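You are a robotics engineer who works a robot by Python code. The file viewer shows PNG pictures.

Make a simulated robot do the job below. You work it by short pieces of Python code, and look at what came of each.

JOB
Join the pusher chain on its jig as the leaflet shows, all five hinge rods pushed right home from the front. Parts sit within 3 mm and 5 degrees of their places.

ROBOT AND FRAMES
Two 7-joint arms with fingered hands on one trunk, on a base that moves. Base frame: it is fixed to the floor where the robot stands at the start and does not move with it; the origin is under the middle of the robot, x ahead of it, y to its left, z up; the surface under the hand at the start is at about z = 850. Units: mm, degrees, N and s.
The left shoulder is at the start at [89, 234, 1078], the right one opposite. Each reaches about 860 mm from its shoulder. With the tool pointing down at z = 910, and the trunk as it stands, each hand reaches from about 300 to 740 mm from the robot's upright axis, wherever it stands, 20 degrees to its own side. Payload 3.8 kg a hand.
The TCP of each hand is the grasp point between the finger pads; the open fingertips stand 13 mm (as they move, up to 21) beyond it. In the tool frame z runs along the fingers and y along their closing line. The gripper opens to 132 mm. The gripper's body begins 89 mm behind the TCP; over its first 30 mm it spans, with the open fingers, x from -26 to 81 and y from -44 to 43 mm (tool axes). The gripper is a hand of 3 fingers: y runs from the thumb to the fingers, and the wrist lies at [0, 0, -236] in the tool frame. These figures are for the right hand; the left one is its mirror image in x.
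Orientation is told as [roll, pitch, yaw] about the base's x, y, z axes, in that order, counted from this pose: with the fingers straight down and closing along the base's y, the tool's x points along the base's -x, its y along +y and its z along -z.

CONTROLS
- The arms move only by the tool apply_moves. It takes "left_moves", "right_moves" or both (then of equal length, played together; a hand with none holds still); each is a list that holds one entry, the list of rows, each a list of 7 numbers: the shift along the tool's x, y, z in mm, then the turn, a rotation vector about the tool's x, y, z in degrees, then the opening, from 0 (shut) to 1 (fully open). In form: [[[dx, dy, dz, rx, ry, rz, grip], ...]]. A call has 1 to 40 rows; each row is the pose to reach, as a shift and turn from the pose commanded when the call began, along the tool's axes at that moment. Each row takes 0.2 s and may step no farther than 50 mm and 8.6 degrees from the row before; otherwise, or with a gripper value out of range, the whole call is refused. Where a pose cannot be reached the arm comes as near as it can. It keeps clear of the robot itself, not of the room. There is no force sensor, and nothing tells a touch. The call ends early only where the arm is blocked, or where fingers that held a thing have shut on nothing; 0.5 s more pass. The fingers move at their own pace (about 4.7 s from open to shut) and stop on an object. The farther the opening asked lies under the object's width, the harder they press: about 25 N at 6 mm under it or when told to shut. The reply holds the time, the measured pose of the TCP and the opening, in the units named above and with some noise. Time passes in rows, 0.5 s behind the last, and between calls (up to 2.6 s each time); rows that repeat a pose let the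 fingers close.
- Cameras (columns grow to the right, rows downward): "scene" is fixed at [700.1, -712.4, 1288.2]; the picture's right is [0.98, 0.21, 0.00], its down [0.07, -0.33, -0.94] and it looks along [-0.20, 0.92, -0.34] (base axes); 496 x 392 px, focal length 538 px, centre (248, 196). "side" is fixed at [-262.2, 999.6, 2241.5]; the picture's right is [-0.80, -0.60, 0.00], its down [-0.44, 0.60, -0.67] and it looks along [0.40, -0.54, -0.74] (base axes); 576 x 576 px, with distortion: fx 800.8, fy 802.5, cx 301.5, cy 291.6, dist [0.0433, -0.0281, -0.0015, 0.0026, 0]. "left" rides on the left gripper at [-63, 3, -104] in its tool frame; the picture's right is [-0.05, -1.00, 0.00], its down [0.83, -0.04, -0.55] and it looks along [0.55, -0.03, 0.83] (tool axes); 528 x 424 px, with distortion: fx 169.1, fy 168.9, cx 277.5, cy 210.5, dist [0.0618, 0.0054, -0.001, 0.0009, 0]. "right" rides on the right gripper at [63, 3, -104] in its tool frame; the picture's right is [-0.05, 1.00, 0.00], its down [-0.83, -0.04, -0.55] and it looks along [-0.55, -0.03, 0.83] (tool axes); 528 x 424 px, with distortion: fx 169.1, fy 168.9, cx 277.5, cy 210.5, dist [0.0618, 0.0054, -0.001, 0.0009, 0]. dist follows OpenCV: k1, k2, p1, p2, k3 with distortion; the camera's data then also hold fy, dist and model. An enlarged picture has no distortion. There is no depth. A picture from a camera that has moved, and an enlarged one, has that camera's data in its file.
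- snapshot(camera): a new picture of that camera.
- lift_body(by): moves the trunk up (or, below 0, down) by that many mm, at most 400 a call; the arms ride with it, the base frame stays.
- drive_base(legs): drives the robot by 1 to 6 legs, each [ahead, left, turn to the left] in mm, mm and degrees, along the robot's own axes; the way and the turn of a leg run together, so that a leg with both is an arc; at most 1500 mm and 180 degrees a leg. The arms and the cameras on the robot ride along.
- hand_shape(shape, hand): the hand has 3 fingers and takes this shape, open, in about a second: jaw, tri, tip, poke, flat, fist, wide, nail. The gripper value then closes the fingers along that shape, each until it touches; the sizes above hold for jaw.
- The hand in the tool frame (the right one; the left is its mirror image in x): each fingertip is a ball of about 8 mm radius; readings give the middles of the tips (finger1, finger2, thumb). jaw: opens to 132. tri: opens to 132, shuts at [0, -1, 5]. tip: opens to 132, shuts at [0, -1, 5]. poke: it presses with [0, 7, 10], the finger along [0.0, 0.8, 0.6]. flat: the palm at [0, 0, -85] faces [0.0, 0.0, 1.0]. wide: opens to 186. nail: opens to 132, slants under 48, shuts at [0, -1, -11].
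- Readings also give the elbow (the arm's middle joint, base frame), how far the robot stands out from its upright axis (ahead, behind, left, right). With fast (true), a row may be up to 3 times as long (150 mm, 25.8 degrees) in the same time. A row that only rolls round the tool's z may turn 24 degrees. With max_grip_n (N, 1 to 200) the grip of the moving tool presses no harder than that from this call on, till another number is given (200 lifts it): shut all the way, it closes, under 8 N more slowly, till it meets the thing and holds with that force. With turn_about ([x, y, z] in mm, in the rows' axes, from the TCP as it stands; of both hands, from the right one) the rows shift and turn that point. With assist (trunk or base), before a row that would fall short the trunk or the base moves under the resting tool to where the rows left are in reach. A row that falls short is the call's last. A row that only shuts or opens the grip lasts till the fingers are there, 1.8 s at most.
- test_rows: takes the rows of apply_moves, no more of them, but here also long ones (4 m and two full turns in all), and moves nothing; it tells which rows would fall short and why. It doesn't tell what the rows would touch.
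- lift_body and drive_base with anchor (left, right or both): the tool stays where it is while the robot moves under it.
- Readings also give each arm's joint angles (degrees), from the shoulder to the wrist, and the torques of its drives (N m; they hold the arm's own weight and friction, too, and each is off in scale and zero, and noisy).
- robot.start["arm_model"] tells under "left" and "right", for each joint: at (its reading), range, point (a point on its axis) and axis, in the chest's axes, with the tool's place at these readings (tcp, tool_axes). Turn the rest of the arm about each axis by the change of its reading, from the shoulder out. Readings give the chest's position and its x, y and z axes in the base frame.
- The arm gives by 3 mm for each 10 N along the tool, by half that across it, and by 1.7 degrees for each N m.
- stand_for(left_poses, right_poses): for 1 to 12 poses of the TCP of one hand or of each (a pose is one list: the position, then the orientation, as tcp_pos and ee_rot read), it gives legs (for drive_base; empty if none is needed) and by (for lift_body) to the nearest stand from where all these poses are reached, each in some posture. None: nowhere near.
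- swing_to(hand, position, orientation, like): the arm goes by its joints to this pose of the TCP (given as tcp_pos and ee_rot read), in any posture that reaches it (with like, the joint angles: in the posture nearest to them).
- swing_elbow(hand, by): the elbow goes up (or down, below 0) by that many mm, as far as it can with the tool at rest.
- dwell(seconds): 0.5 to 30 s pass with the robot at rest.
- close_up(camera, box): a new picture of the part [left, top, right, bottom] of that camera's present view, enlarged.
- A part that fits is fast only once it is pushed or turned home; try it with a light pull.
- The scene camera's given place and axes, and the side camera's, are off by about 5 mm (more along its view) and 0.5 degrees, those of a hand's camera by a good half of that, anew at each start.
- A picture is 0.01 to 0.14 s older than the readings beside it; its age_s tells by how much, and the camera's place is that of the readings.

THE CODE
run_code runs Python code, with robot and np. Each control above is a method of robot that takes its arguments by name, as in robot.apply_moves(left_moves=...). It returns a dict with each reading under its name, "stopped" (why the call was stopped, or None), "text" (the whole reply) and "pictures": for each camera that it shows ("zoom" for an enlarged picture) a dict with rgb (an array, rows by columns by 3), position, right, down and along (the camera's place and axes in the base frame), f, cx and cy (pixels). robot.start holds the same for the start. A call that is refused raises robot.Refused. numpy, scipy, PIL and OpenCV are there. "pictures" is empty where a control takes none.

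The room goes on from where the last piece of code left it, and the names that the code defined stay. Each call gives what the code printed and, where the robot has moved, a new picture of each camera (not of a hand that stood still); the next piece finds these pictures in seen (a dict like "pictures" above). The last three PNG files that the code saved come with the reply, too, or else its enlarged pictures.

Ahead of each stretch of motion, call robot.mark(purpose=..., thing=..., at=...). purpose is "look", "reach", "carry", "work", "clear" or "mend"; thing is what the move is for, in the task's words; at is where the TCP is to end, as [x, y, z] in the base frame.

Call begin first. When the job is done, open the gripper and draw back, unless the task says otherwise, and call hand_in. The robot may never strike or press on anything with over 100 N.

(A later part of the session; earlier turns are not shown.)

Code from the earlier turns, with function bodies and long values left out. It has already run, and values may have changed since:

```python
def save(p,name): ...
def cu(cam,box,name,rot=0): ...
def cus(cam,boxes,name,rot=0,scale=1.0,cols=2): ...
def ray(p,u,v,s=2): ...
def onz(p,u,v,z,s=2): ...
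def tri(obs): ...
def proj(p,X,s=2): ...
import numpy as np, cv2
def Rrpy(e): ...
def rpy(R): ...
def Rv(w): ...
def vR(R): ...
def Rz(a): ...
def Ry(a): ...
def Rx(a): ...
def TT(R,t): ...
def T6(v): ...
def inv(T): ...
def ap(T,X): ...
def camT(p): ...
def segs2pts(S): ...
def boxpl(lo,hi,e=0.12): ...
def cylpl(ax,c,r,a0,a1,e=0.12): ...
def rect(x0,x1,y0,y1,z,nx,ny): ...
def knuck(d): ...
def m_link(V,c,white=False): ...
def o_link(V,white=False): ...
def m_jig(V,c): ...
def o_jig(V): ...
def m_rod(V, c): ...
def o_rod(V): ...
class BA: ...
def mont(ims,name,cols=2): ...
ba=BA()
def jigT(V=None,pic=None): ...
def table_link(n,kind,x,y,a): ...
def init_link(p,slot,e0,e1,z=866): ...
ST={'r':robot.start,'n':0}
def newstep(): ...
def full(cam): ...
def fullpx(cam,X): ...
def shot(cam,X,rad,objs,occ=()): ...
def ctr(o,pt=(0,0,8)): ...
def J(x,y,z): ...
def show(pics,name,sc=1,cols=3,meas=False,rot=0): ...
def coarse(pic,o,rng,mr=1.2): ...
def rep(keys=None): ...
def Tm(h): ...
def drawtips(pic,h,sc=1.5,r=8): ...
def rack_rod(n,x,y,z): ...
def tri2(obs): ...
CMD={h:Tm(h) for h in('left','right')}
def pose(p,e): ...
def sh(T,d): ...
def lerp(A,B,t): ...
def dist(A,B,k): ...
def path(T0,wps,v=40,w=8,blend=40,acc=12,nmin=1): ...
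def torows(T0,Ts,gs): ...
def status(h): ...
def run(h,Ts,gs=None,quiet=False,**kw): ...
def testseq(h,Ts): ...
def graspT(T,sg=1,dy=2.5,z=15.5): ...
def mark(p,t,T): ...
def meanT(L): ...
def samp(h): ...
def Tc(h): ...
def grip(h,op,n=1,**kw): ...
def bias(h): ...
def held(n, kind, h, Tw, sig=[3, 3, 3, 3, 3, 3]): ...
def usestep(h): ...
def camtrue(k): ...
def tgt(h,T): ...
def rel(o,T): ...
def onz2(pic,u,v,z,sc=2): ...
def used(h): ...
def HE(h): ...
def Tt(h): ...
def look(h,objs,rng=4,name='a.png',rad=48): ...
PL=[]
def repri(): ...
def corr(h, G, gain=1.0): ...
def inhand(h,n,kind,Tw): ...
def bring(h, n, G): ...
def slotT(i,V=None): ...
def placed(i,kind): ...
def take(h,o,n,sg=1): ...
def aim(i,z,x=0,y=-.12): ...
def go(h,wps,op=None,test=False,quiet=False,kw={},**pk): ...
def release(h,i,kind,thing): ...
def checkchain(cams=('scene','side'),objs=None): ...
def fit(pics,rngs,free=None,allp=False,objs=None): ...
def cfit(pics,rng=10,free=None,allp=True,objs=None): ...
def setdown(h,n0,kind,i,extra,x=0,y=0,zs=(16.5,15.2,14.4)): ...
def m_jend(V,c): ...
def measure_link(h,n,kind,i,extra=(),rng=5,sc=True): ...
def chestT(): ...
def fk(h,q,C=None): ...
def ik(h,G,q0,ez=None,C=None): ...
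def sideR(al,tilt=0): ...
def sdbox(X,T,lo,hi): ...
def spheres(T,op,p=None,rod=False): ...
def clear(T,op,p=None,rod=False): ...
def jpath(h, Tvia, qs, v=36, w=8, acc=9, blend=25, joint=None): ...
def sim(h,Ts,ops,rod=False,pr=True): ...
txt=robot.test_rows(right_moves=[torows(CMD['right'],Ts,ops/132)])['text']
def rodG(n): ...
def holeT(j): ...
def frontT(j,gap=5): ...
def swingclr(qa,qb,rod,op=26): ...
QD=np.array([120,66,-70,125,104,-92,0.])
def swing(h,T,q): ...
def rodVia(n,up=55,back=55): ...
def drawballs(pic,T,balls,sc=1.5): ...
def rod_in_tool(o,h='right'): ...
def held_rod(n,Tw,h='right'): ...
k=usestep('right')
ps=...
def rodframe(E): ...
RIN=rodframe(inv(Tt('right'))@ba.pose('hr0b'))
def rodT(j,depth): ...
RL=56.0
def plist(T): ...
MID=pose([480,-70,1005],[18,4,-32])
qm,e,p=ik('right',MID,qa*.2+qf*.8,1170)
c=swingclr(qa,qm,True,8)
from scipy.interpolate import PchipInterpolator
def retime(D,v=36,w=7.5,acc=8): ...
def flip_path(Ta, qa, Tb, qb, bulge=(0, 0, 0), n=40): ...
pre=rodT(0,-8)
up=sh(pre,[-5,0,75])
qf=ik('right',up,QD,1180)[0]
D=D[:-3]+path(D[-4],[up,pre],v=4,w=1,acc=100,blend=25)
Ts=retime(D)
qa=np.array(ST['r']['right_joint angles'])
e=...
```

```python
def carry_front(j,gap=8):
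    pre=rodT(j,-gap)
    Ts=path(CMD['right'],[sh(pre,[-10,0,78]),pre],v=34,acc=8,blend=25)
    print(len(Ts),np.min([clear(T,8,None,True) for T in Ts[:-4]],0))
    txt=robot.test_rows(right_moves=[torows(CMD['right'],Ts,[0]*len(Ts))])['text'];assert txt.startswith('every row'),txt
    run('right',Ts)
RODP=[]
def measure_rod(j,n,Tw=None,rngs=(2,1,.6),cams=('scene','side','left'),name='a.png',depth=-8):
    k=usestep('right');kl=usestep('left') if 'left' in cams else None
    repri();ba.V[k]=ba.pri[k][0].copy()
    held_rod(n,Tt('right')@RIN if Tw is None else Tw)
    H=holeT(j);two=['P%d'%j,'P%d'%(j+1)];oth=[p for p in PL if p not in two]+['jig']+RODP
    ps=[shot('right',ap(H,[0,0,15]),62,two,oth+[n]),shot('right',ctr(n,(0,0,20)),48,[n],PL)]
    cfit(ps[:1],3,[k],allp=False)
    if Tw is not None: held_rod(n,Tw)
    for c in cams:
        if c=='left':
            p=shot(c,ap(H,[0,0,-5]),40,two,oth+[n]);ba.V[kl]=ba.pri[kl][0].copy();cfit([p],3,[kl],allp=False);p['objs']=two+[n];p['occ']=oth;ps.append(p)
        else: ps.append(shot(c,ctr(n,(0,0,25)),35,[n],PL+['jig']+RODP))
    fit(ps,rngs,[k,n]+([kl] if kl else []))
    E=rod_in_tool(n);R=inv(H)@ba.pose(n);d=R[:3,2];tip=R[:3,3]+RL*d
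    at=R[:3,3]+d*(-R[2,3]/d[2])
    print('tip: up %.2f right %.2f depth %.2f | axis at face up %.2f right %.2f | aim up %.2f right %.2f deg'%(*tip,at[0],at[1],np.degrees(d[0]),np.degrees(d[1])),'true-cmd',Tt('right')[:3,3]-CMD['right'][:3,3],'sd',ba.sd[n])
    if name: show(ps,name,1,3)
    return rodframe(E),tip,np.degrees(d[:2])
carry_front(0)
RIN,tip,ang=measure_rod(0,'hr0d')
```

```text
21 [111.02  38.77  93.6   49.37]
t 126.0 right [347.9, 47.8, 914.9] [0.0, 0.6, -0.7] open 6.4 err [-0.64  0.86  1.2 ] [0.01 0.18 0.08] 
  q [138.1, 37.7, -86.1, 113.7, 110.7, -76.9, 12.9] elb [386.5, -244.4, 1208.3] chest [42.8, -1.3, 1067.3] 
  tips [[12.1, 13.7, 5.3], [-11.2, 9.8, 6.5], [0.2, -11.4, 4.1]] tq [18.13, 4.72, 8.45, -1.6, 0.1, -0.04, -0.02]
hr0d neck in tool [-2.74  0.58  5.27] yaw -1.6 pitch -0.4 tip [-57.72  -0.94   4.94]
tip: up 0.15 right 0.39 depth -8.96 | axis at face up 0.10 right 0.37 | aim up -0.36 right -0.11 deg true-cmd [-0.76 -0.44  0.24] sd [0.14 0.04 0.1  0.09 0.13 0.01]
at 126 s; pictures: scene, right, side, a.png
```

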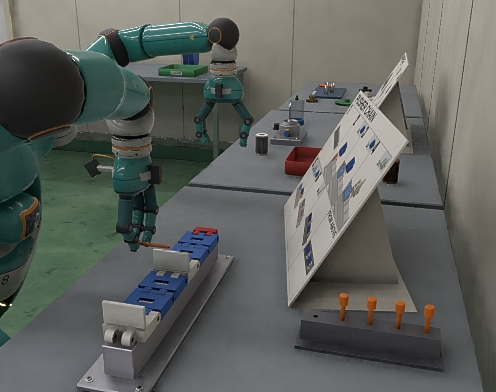

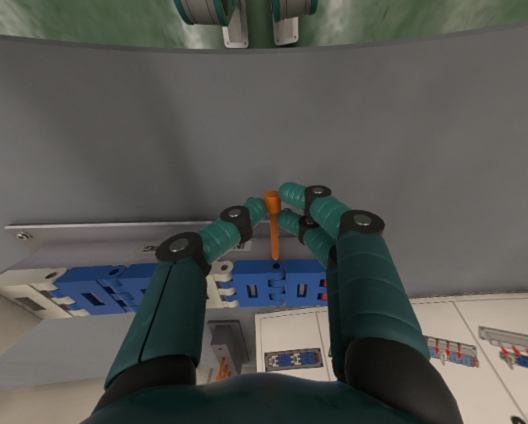

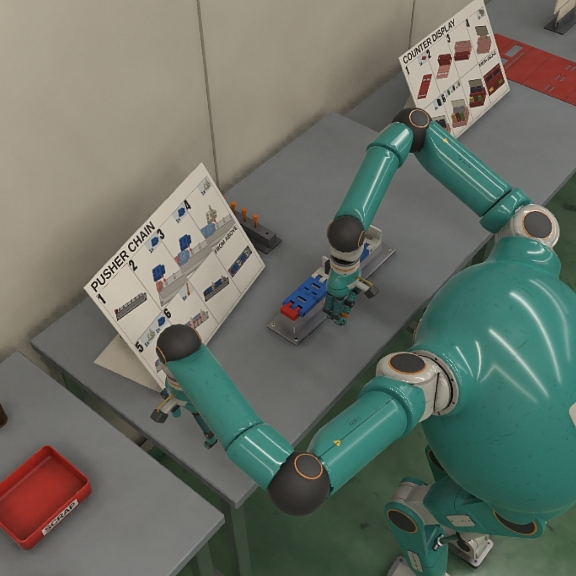

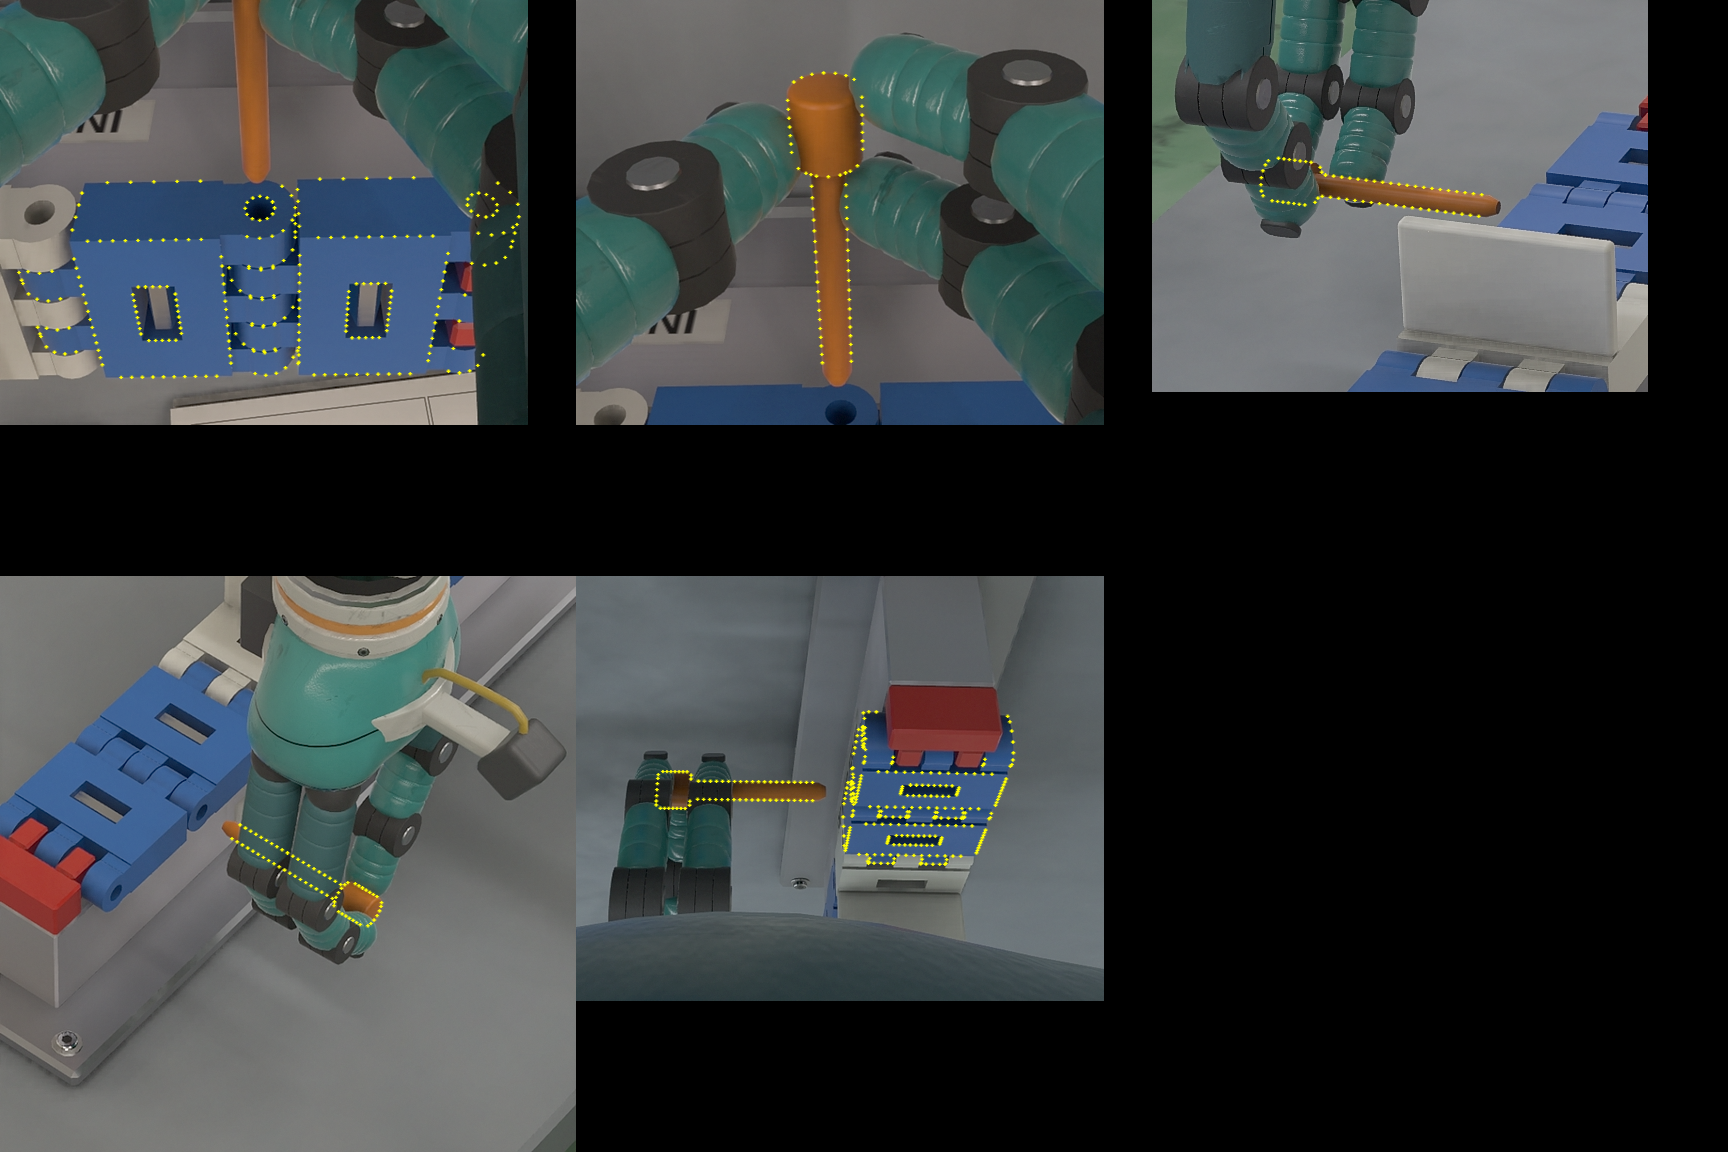

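```python
def feed(j,tip,depth,ang=(0,0),v=4,gain=1.):
    H=holeT(j);R=H[:3,:3];lat=R@[-gain*tip[0],-gain*tip[1],0];L=depth-tip[2]
    T=sh(CMD['right'],lat)
    go('right',[sh(T,R[:,2]*min(4,L/2)),sh(T,R[:,2]*L)],v=v,acc=3,blend=2)
mark('work','hinge rod',rodT(0,33))
feed(0,tip,9)
RIN,tip,ang=measure_rod(0,'hr0e')
```

```text
t 127.7 right [365.9, 46.1, 913.6] [0.0, 0.6, -0.7] open 6.3 err [-0.6  -0.5   0.05] [0.01 0.18 0.08] 
  q [137.1, 38.0, -86.3, 110.7, 110.3, -78.0, 9.6] elb [391.1, -246.9, 1200.0] chest [42.8, -1.3, 1067.3] 
  tips [[11.9, 11.6, 4.7], [-12.0, 9.0, 6.6], [0.2, -11.4, 4.1]] tq [18.64, 4.34, 8.7, -1.02, 0.14, 0.08, 0.1]
hr0e neck in tool [-2.7   0.12  5.26] yaw -1.6 pitch 0.0 tip [-57.68  -1.44   5.27]
tip: up -0.02 right 0.43 depth 9.65 | axis at face up 0.09 right 0.44 | aim up -0.67 right -0.07 deg true-cmd [-0.1  -0.4   0.51] sd [0.13 0.05 0.1  0.1  0.16 0.01]
at 128 s; pictures: scene, right, side, a.png
```

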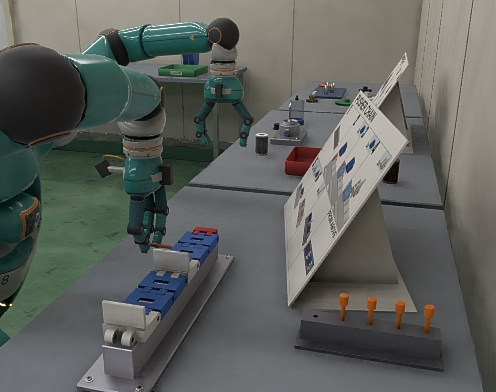

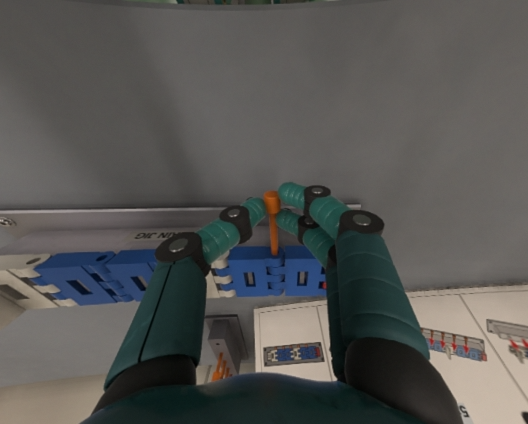

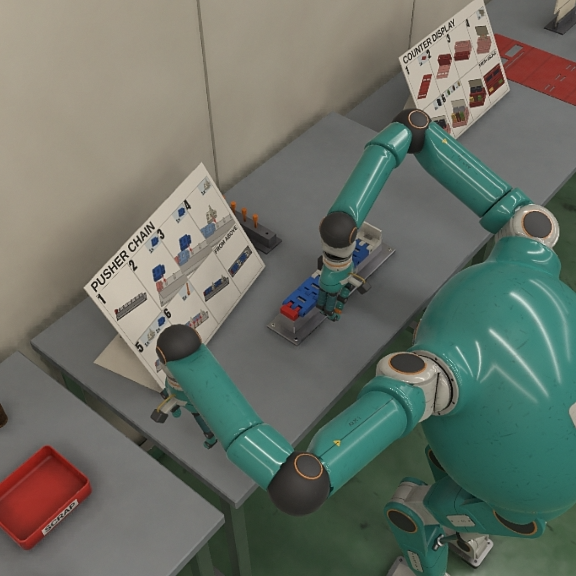

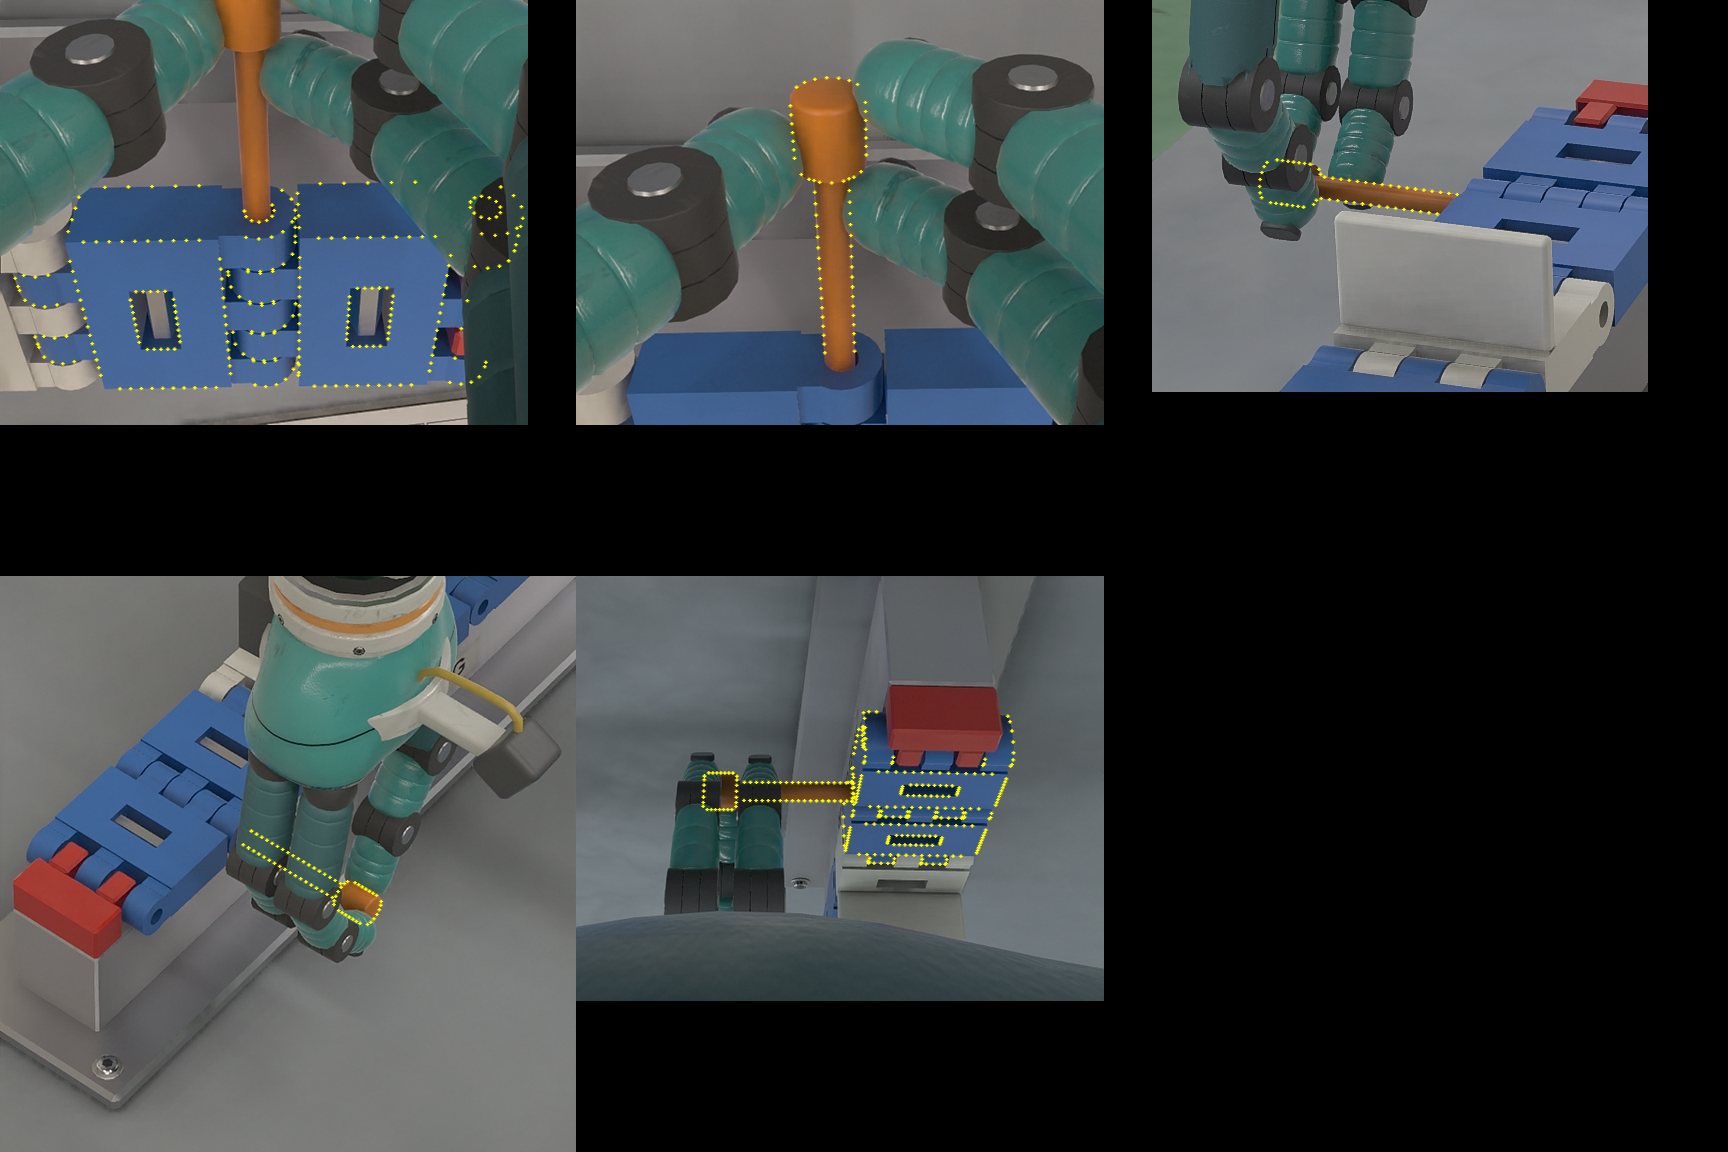

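```python
feed(0,tip+[.2,0,0],33)
RIN,tip,ang=measure_rod(0,'hr0f')
```

```text
t 129.6 right [389.8, 45.5, 913.2] [0.0, 0.6, -0.7] open 6.1 err [-0.05 -0.59 -0.17] [0.01 0.18 0.08] 
  q [135.8, 38.1, -86.4, 106.7, 109.8, -79.2, 5.6] elb [389.6, -252.4, 1193.7] chest [42.8, -1.3, 1067.3] 
  tips [[11.9, 11.6, 4.7], [-12.5, 9.4, 5.4], [-0.9, -13.0, 3.7]] tq [20.03, 4.14, 8.94, -1.26, 0.19, 0.03, 0.01]
n [[127, 108]] med 0.4943371889863101
n [[89, 123], [37], [8], [10], [127, 107, 16]] med 0.46643537007626923
hr0f neck in tool [-2.52  0.05  4.9 ] yaw -1.9 pitch -0.4 tip [-57.49  -1.74   4.47]
tip: up -0.38 right 0.40 depth 32.74 | axis at face up -0.28 right 0.32 | aim up -0.18 right 0.14 deg true-cmd [-0.19 -0.52 -0.53] sd [0.14 0.05 0.11 0.23 0.4  0.01]
at 130 s; pictures: scene, right, side, a.png
```

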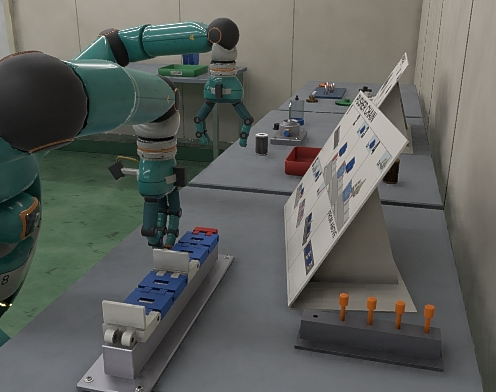

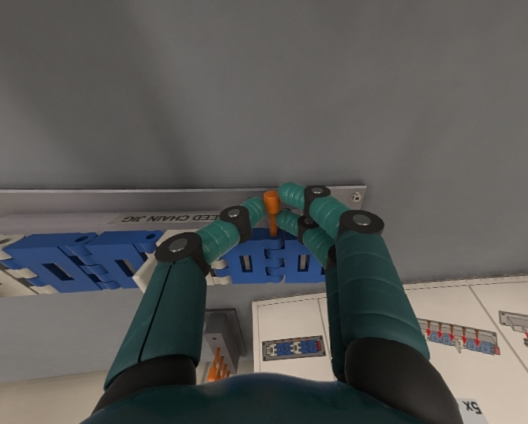

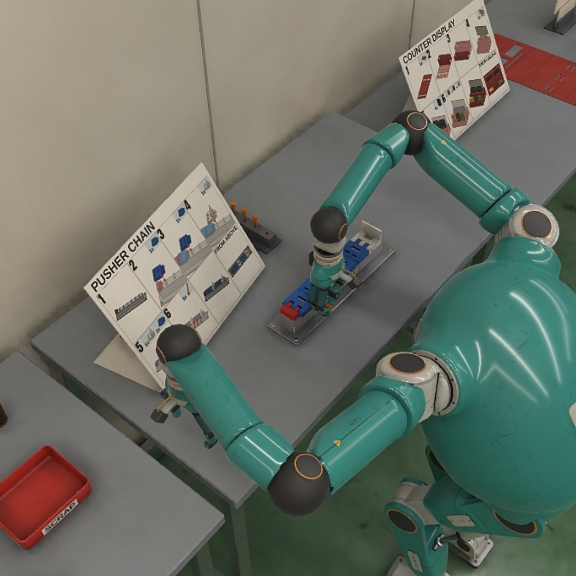

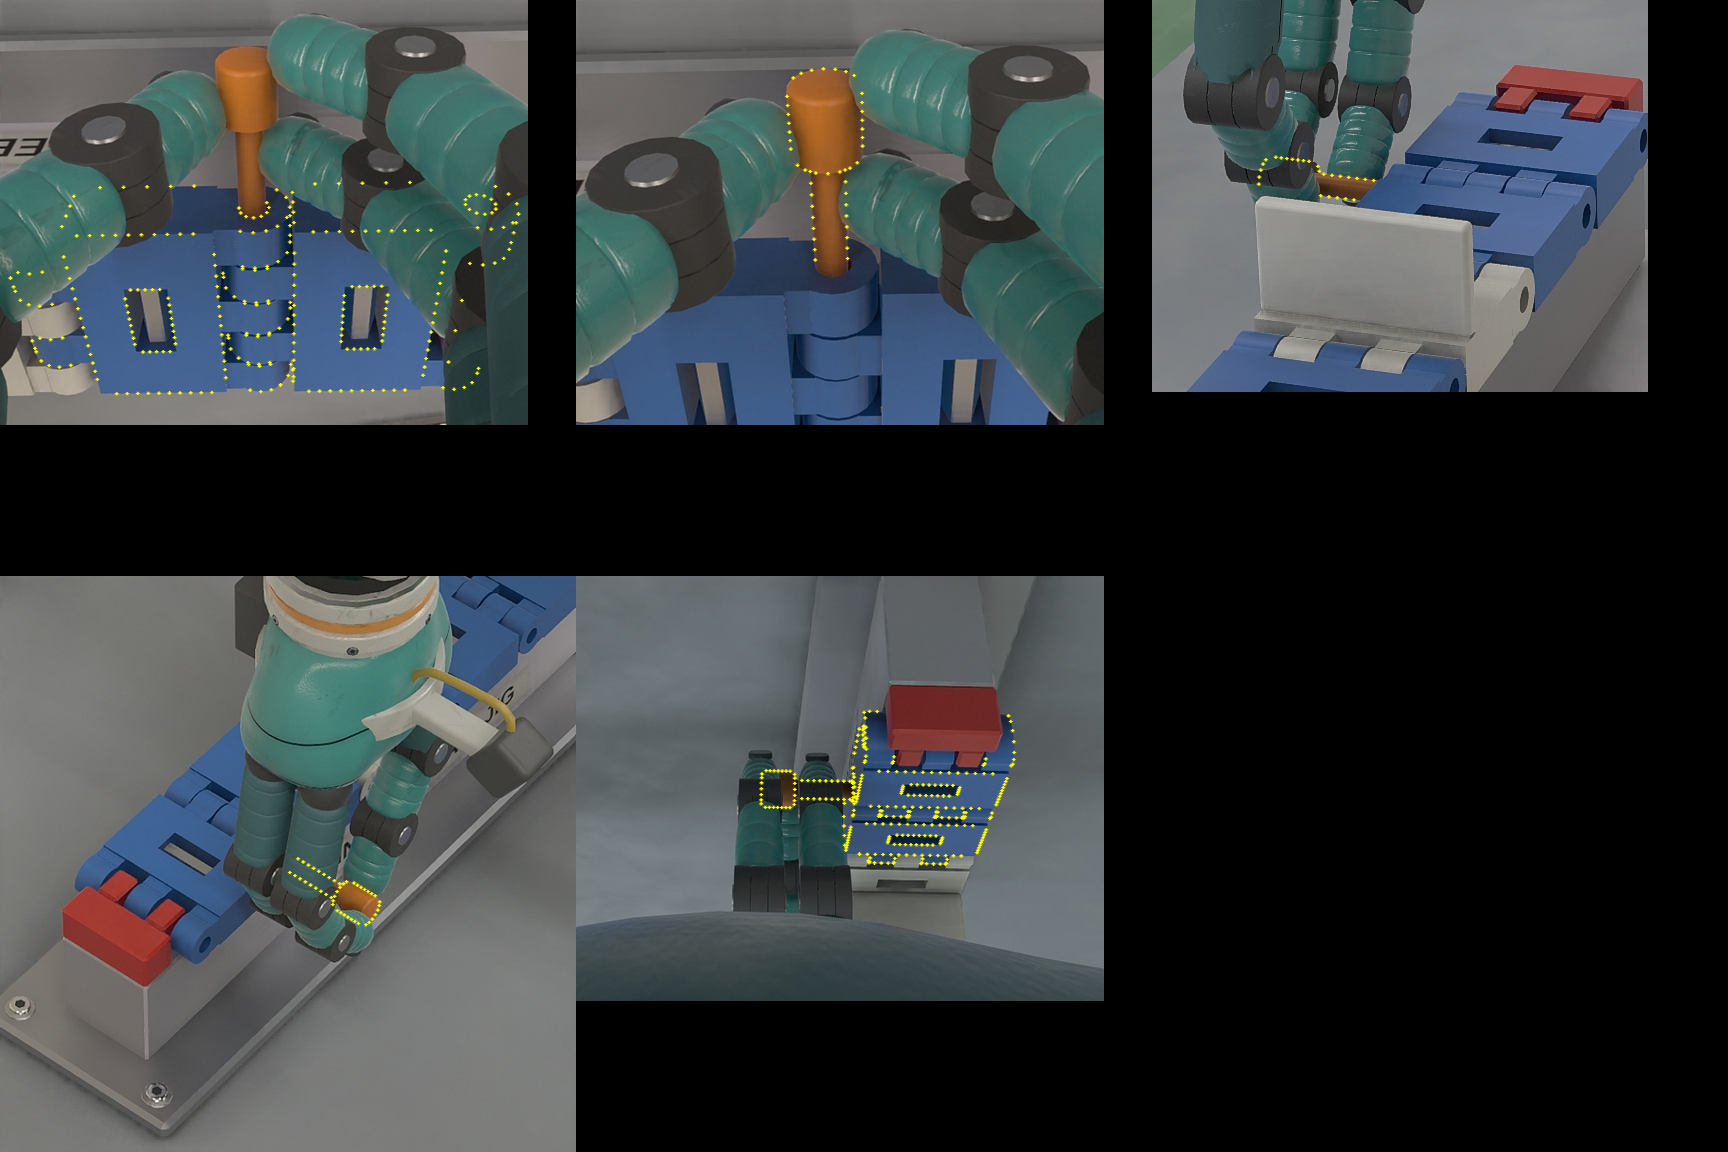

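```python
PUSH=np.array([-19.5,21.3,3.5])
def pushT(j,z):
    # pose with the front finger's side at z along the hole's axis (0: the link's face)
    R=CMD['right'][:3,:3];return TT(R,ap(holeT(j),[0,0,z])-R@PUSH)
def jac(h):
    q=np.array(ST['r'][h+'_joint angles']);T0=fk(h,q)[0]
    return np.array([(fk(h,q+np.eye(7)[i]*.01)[0][:3,3]-T0[:3,3])/np.radians(.01)/1000 for i in range(7)])
def check_rod(j,name='a.png',g0=0,rngs=(2.5,1.5,1,.6)):
    n='R%d'%j;ba.par(n,[0,0,-g0,0,0,0],[.4,.4,10,.7,.7,.01])
    ba.obj[n]=dict(kind='rod',deps=lambda pic:[n,'P%d'%(j+1)],pose=lambda V,pic:ba.pose('P%d'%(j+1),pic,V)@TT(np.array([[0,0,1.],[0,-1,0],[1,0,0]]),[-27.65,25,8])@T6(V[n]))
    two=['P%d'%j,'P%d'%(j+1)];oth=[p for p in PL+RODP if p not in two+[n]]+['jig']
    for key in [key for key in ba.blocks if key[1] in two+[n]]: ba.blocks.pop(key)
    k=usestep('right');repri();ba.V[k]=ba.pri[k][0].copy();H=holeT(j)
    ps=[shot('right',ap(H,[0,0,10]),62,two+[n],oth),shot('scene',ap(H,[0,0,25]),55,two,oth+[n]),shot('side',ap(H,[0,0,25]),55,two,oth+[n])]
    cfit(ps[:1],3,[k],allp=False,objs=two);fit(ps,[1,.6],[k]+two,objs=two)
    ps.append(shot('right',ap(H,[0,0,-8]),25,[n]+two,oth))
    fit(ps,rngs,[k,n]+two)
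    print('gap under head %.2f'%-ba.V[n][2],ba.V[n],[ba.V[p] for p in two])
    print('finger at',ap(inv(holeT(j))@Tt('right'),PUSH),'cmd',ap(inv(holeT(j))@CMD['right'],PUSH))
    ps.append(shot('left',ap(H,[0,0,10]),40,[]));z=dict(ps[3]);z['objs']=[];ps.append(z)
    if name: show(ps,name,1,3)
    return -ba.V[n][2]
def push_in(j,depth,zend=-12.8):
    b=CMD['right'][:3,3]-Tt('right')[:3,3];b=.5*b
    z0=-(RL-depth)-14-3.5;P0=sh(pushT(j,z0),b);ax=holeT(j)[:3,2]
    back=sh(CMD['right'],ax*((P0[:3,3]-CMD['right'][:3,3])@ax-1))
    mark('work','hinge rod',pushT(j,-13))
    run('right',[CMD['right']],[26/132],quiet=True)
    Ts=path(CMD['right'],[back,P0],v=14,acc=7,blend=5)+path(P0,[sh(pushT(j,zend),b)],v=4,acc=3)
    run('right',Ts)
push_in(0,tip[2])
gap=check_rod(0,g0=1)
```

```text
t 134.0 right [382.2, 24.5, 912.6] [0.0, 0.6, -0.7] open 24.4 err [-0.78 -0.11  0.57] [0.01 0.18 0.08] 
  q [135.7, 42.0, -86.7, 111.5, 109.6, -78.6, 6.3] elb [389.3, -273.0, 1198.3] chest [43.8, -0.6, 1066.4] 
  tips [[12.2, 21.2, 5.0], [-11.4, 20.8, 6.2], [0.3, -21.8, 4.1]] tq [19.0, 4.68, 8.56, -1.38, 0.09, 0.06, 0.13]
n [[69, 135]] med 0.4571183866700284
gap under head -0.22 [ 0.07  0.34  0.22 -0.18  0.08 -0.  ] [array([ 0.02, -0.08,  0.07, -0.02, -0.03, -0.04]), array([-0.15, -0.13,  0.1 ,  0.05, -0.01, -0.38])]
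finger at [  0.09   0.72 -13.18] cmd [  0.34   0.04 -13.05]
at 134 s; pictures: scene, right, side, a.png
```

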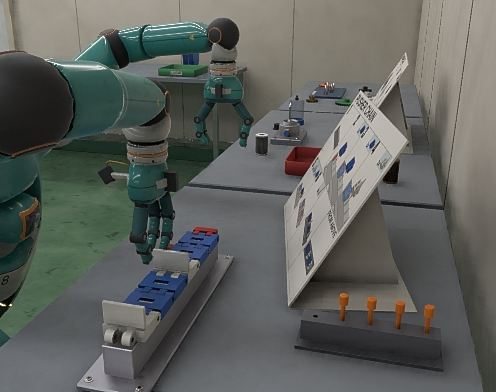

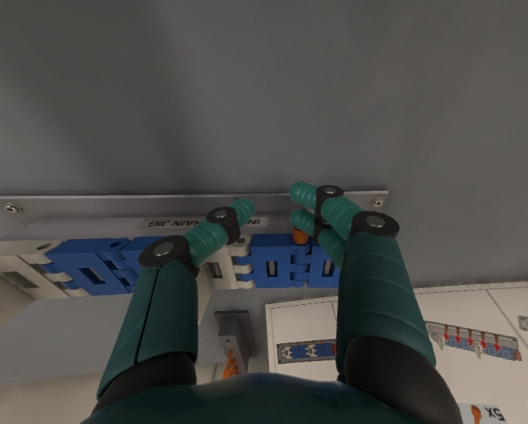

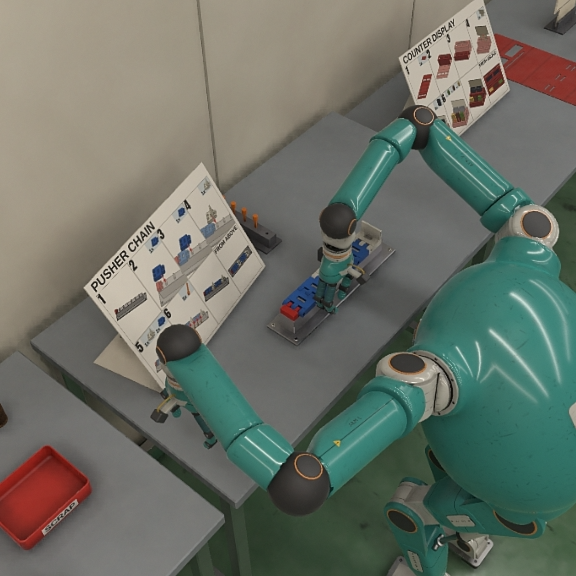

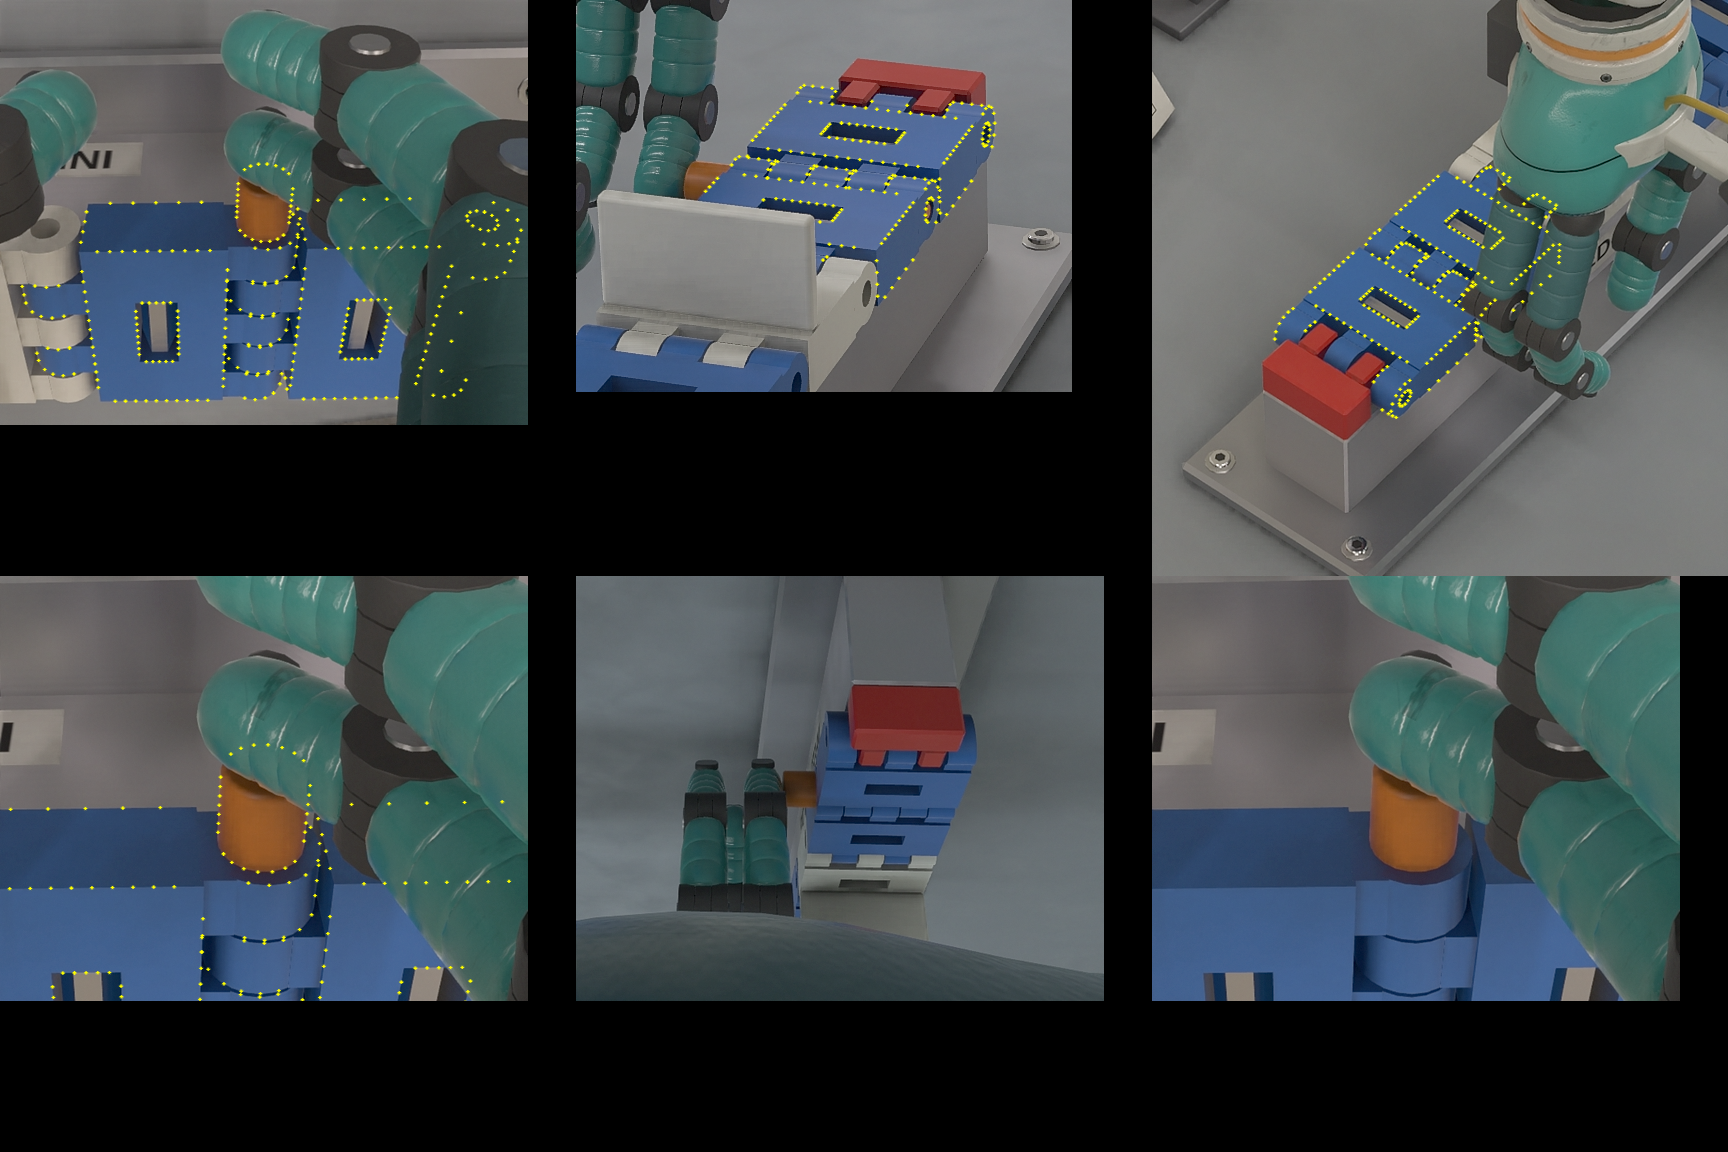

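```python
tq0=np.array(ST['r']['right_joint torques'])
go('right',[sh(CMD['right'],holeT(0)[:3,2]*2.2)],v=1.5,acc=3)
Jv=jac('right');dt=np.array(ST['r']['right_joint torques'])-tq0;print('dtq',dt,'Jx',Jv[:,0],'Fx',dt@Jv[:,0]/(Jv[:,0]@Jv[:,0]))
gap=check_rod(0,g0=0,rngs=(1.5,1,.6))
H=holeT(0)
def zoomin(cam,X,half,sc):
    p=shot(cam,X,5,[]);u=ba.pr(p,X).astype(int);h,w=p['rgb'].shape[:2];u=np.clip(u,half,[w-half,h-half])
    im=p['rgb'][u[1]-half:u[1]+half,u[0]-half:u[0]+half]
    return (255*(cv2.resize(im,None,fx=sc,fy=sc,interpolation=cv2.INTER_CUBIC)/255.)**.7).astype('uint8')
mont([zoomin('scene',ap(H,[0,0,55]),50,5),zoomin('left',ap(H,[0,0,0]),50,5)],'b.png')
```

```text
t 134.8 right [384.4, 24.8, 912.2] [0.0, 0.6, -0.7] open 24.4 err [-0.78  0.28  0.17] [0.01 0.18 0.08] 
  q [135.7, 41.9, -86.7, 111.2, 109.6, -78.7, 6.1] elb [389.3, -273.0, 1198.3] chest [43.7, -0.6, 1066.4] 
  tips [[12.2, 21.2, 5.0], [-11.4, 20.8, 6.2], [0.3, -21.8, 4.1]] tq [19.49, 3.84, 8.61, -1.44, 0.03, -0.05, 0.07]
dtq [ 0.49 -0.84  0.05 -0.06 -0.06 -0.11 -0.06] Jx [ 0.09  0.27 -0.06 -0.32 -0.23 -0.02  0.  ] Fx -0.6420940453020357
n [[66, 132]] med 0.6548490631043686
gap under head -0.42 [ 0.18  0.33  0.42 -0.05  0.04  0.  ] [array([ 0.2 , -0.11,  0.11,  0.01, -0.02,  0.18]), array([ 0.18, -0.12,  0.15,  0.05,  0.01, -1.52])]
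finger at [  0.01   0.73 -12.37] cmd [  0.28   0.42 -11.69]
at 136 s; pictures: scene, side, a.png, b.png
```

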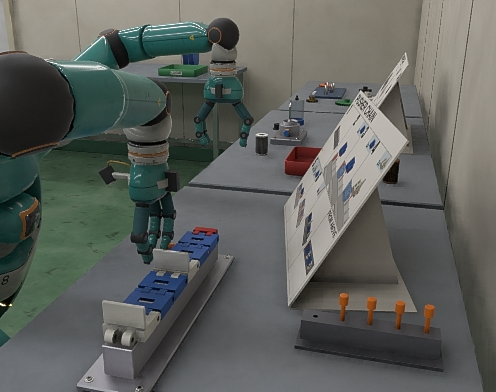

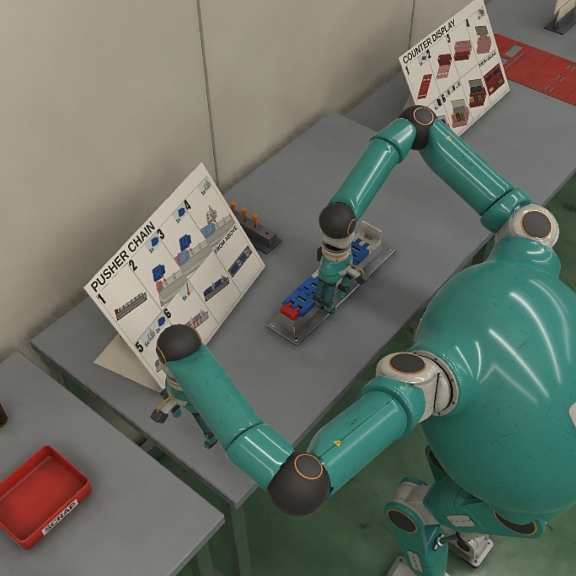

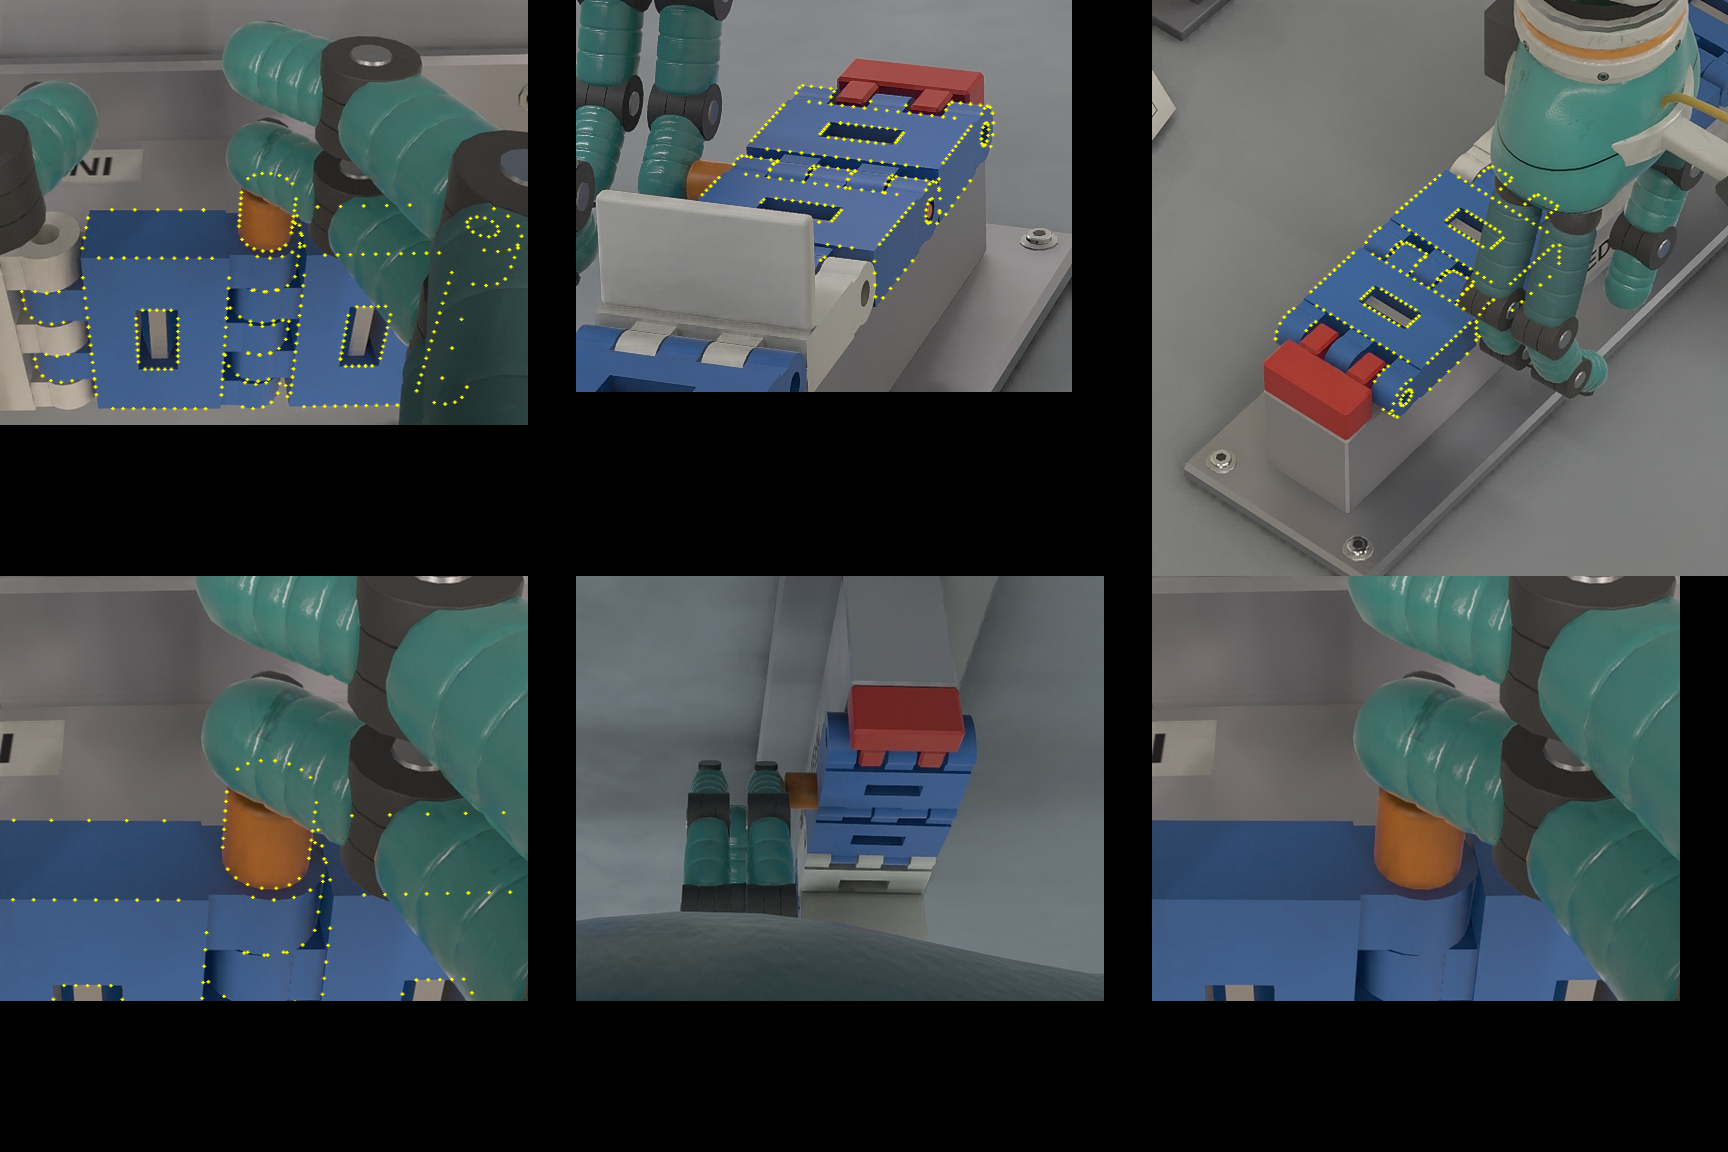

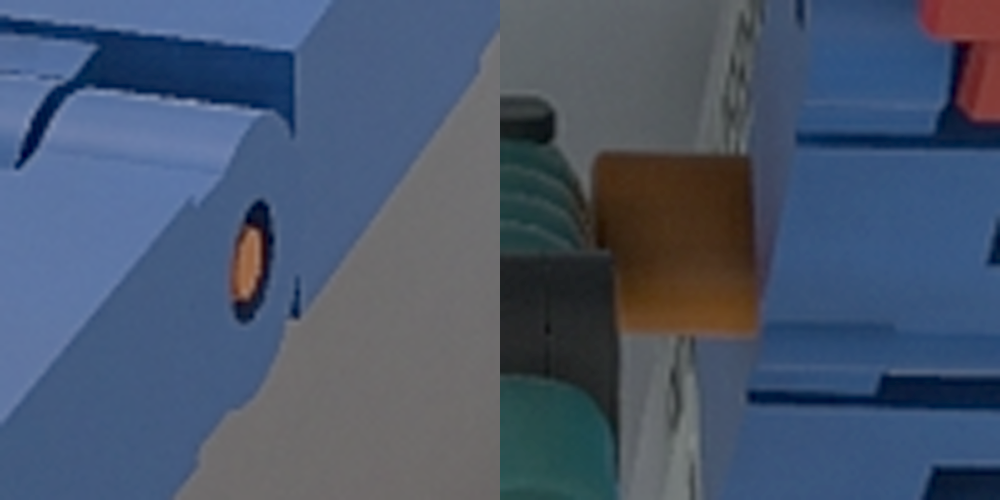

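```python
go('right',[sh(CMD['right'],holeT(0)[:3,2]*1.8)],v=1.5,acc=3)
Jv=jac('right');dt=np.array(ST['r']['right_joint torques'])-tq0;print('dtq',dt,'Fx',dt@Jv[:,0]/(Jv[:,0]@Jv[:,0]))
gap=check_rod(0,g0=0,rngs=(1.5,1,.6))
```

```text
t 136.2 right [385.8, 24.2, 912.0] [0.0, 0.8, -0.5] open 24.5 err [-1.18 -0.25 -0.03] [ 0.01  0.38 -0.12] 
  q [135.5, 41.8, -86.7, 110.7, 109.7, -78.9, 5.6] elb [389.1, -269.3, 1197.9] chest [43.4, -0.6, 1066.4] 
  tips [[12.2, 21.2, 5.0], [-12.0, 21.5, 4.8], [0.3, -21.8, 4.1]] tq [19.57, 5.25, 8.83, -1.93, -0.79, -0.03, 0.11]
dtq [ 0.57  0.57  0.27 -0.55 -0.88 -0.09 -0.02] Fx 2.3736693227077175
gap under head 0.28 [ 0.12  0.17 -0.28 -0.02  0.01 -0.  ] [array([ 0.35, -0.24,  0.18, -0.03,  0.  ,  0.09]), array([ 0.21, -0.13,  0.19,  0.05,  0.08, -1.69])]
finger at [  0.07   0.36 -11.36] cmd [  0.21   0.44 -10.01]
at 136 s; pictures: scene, side, a.png
```

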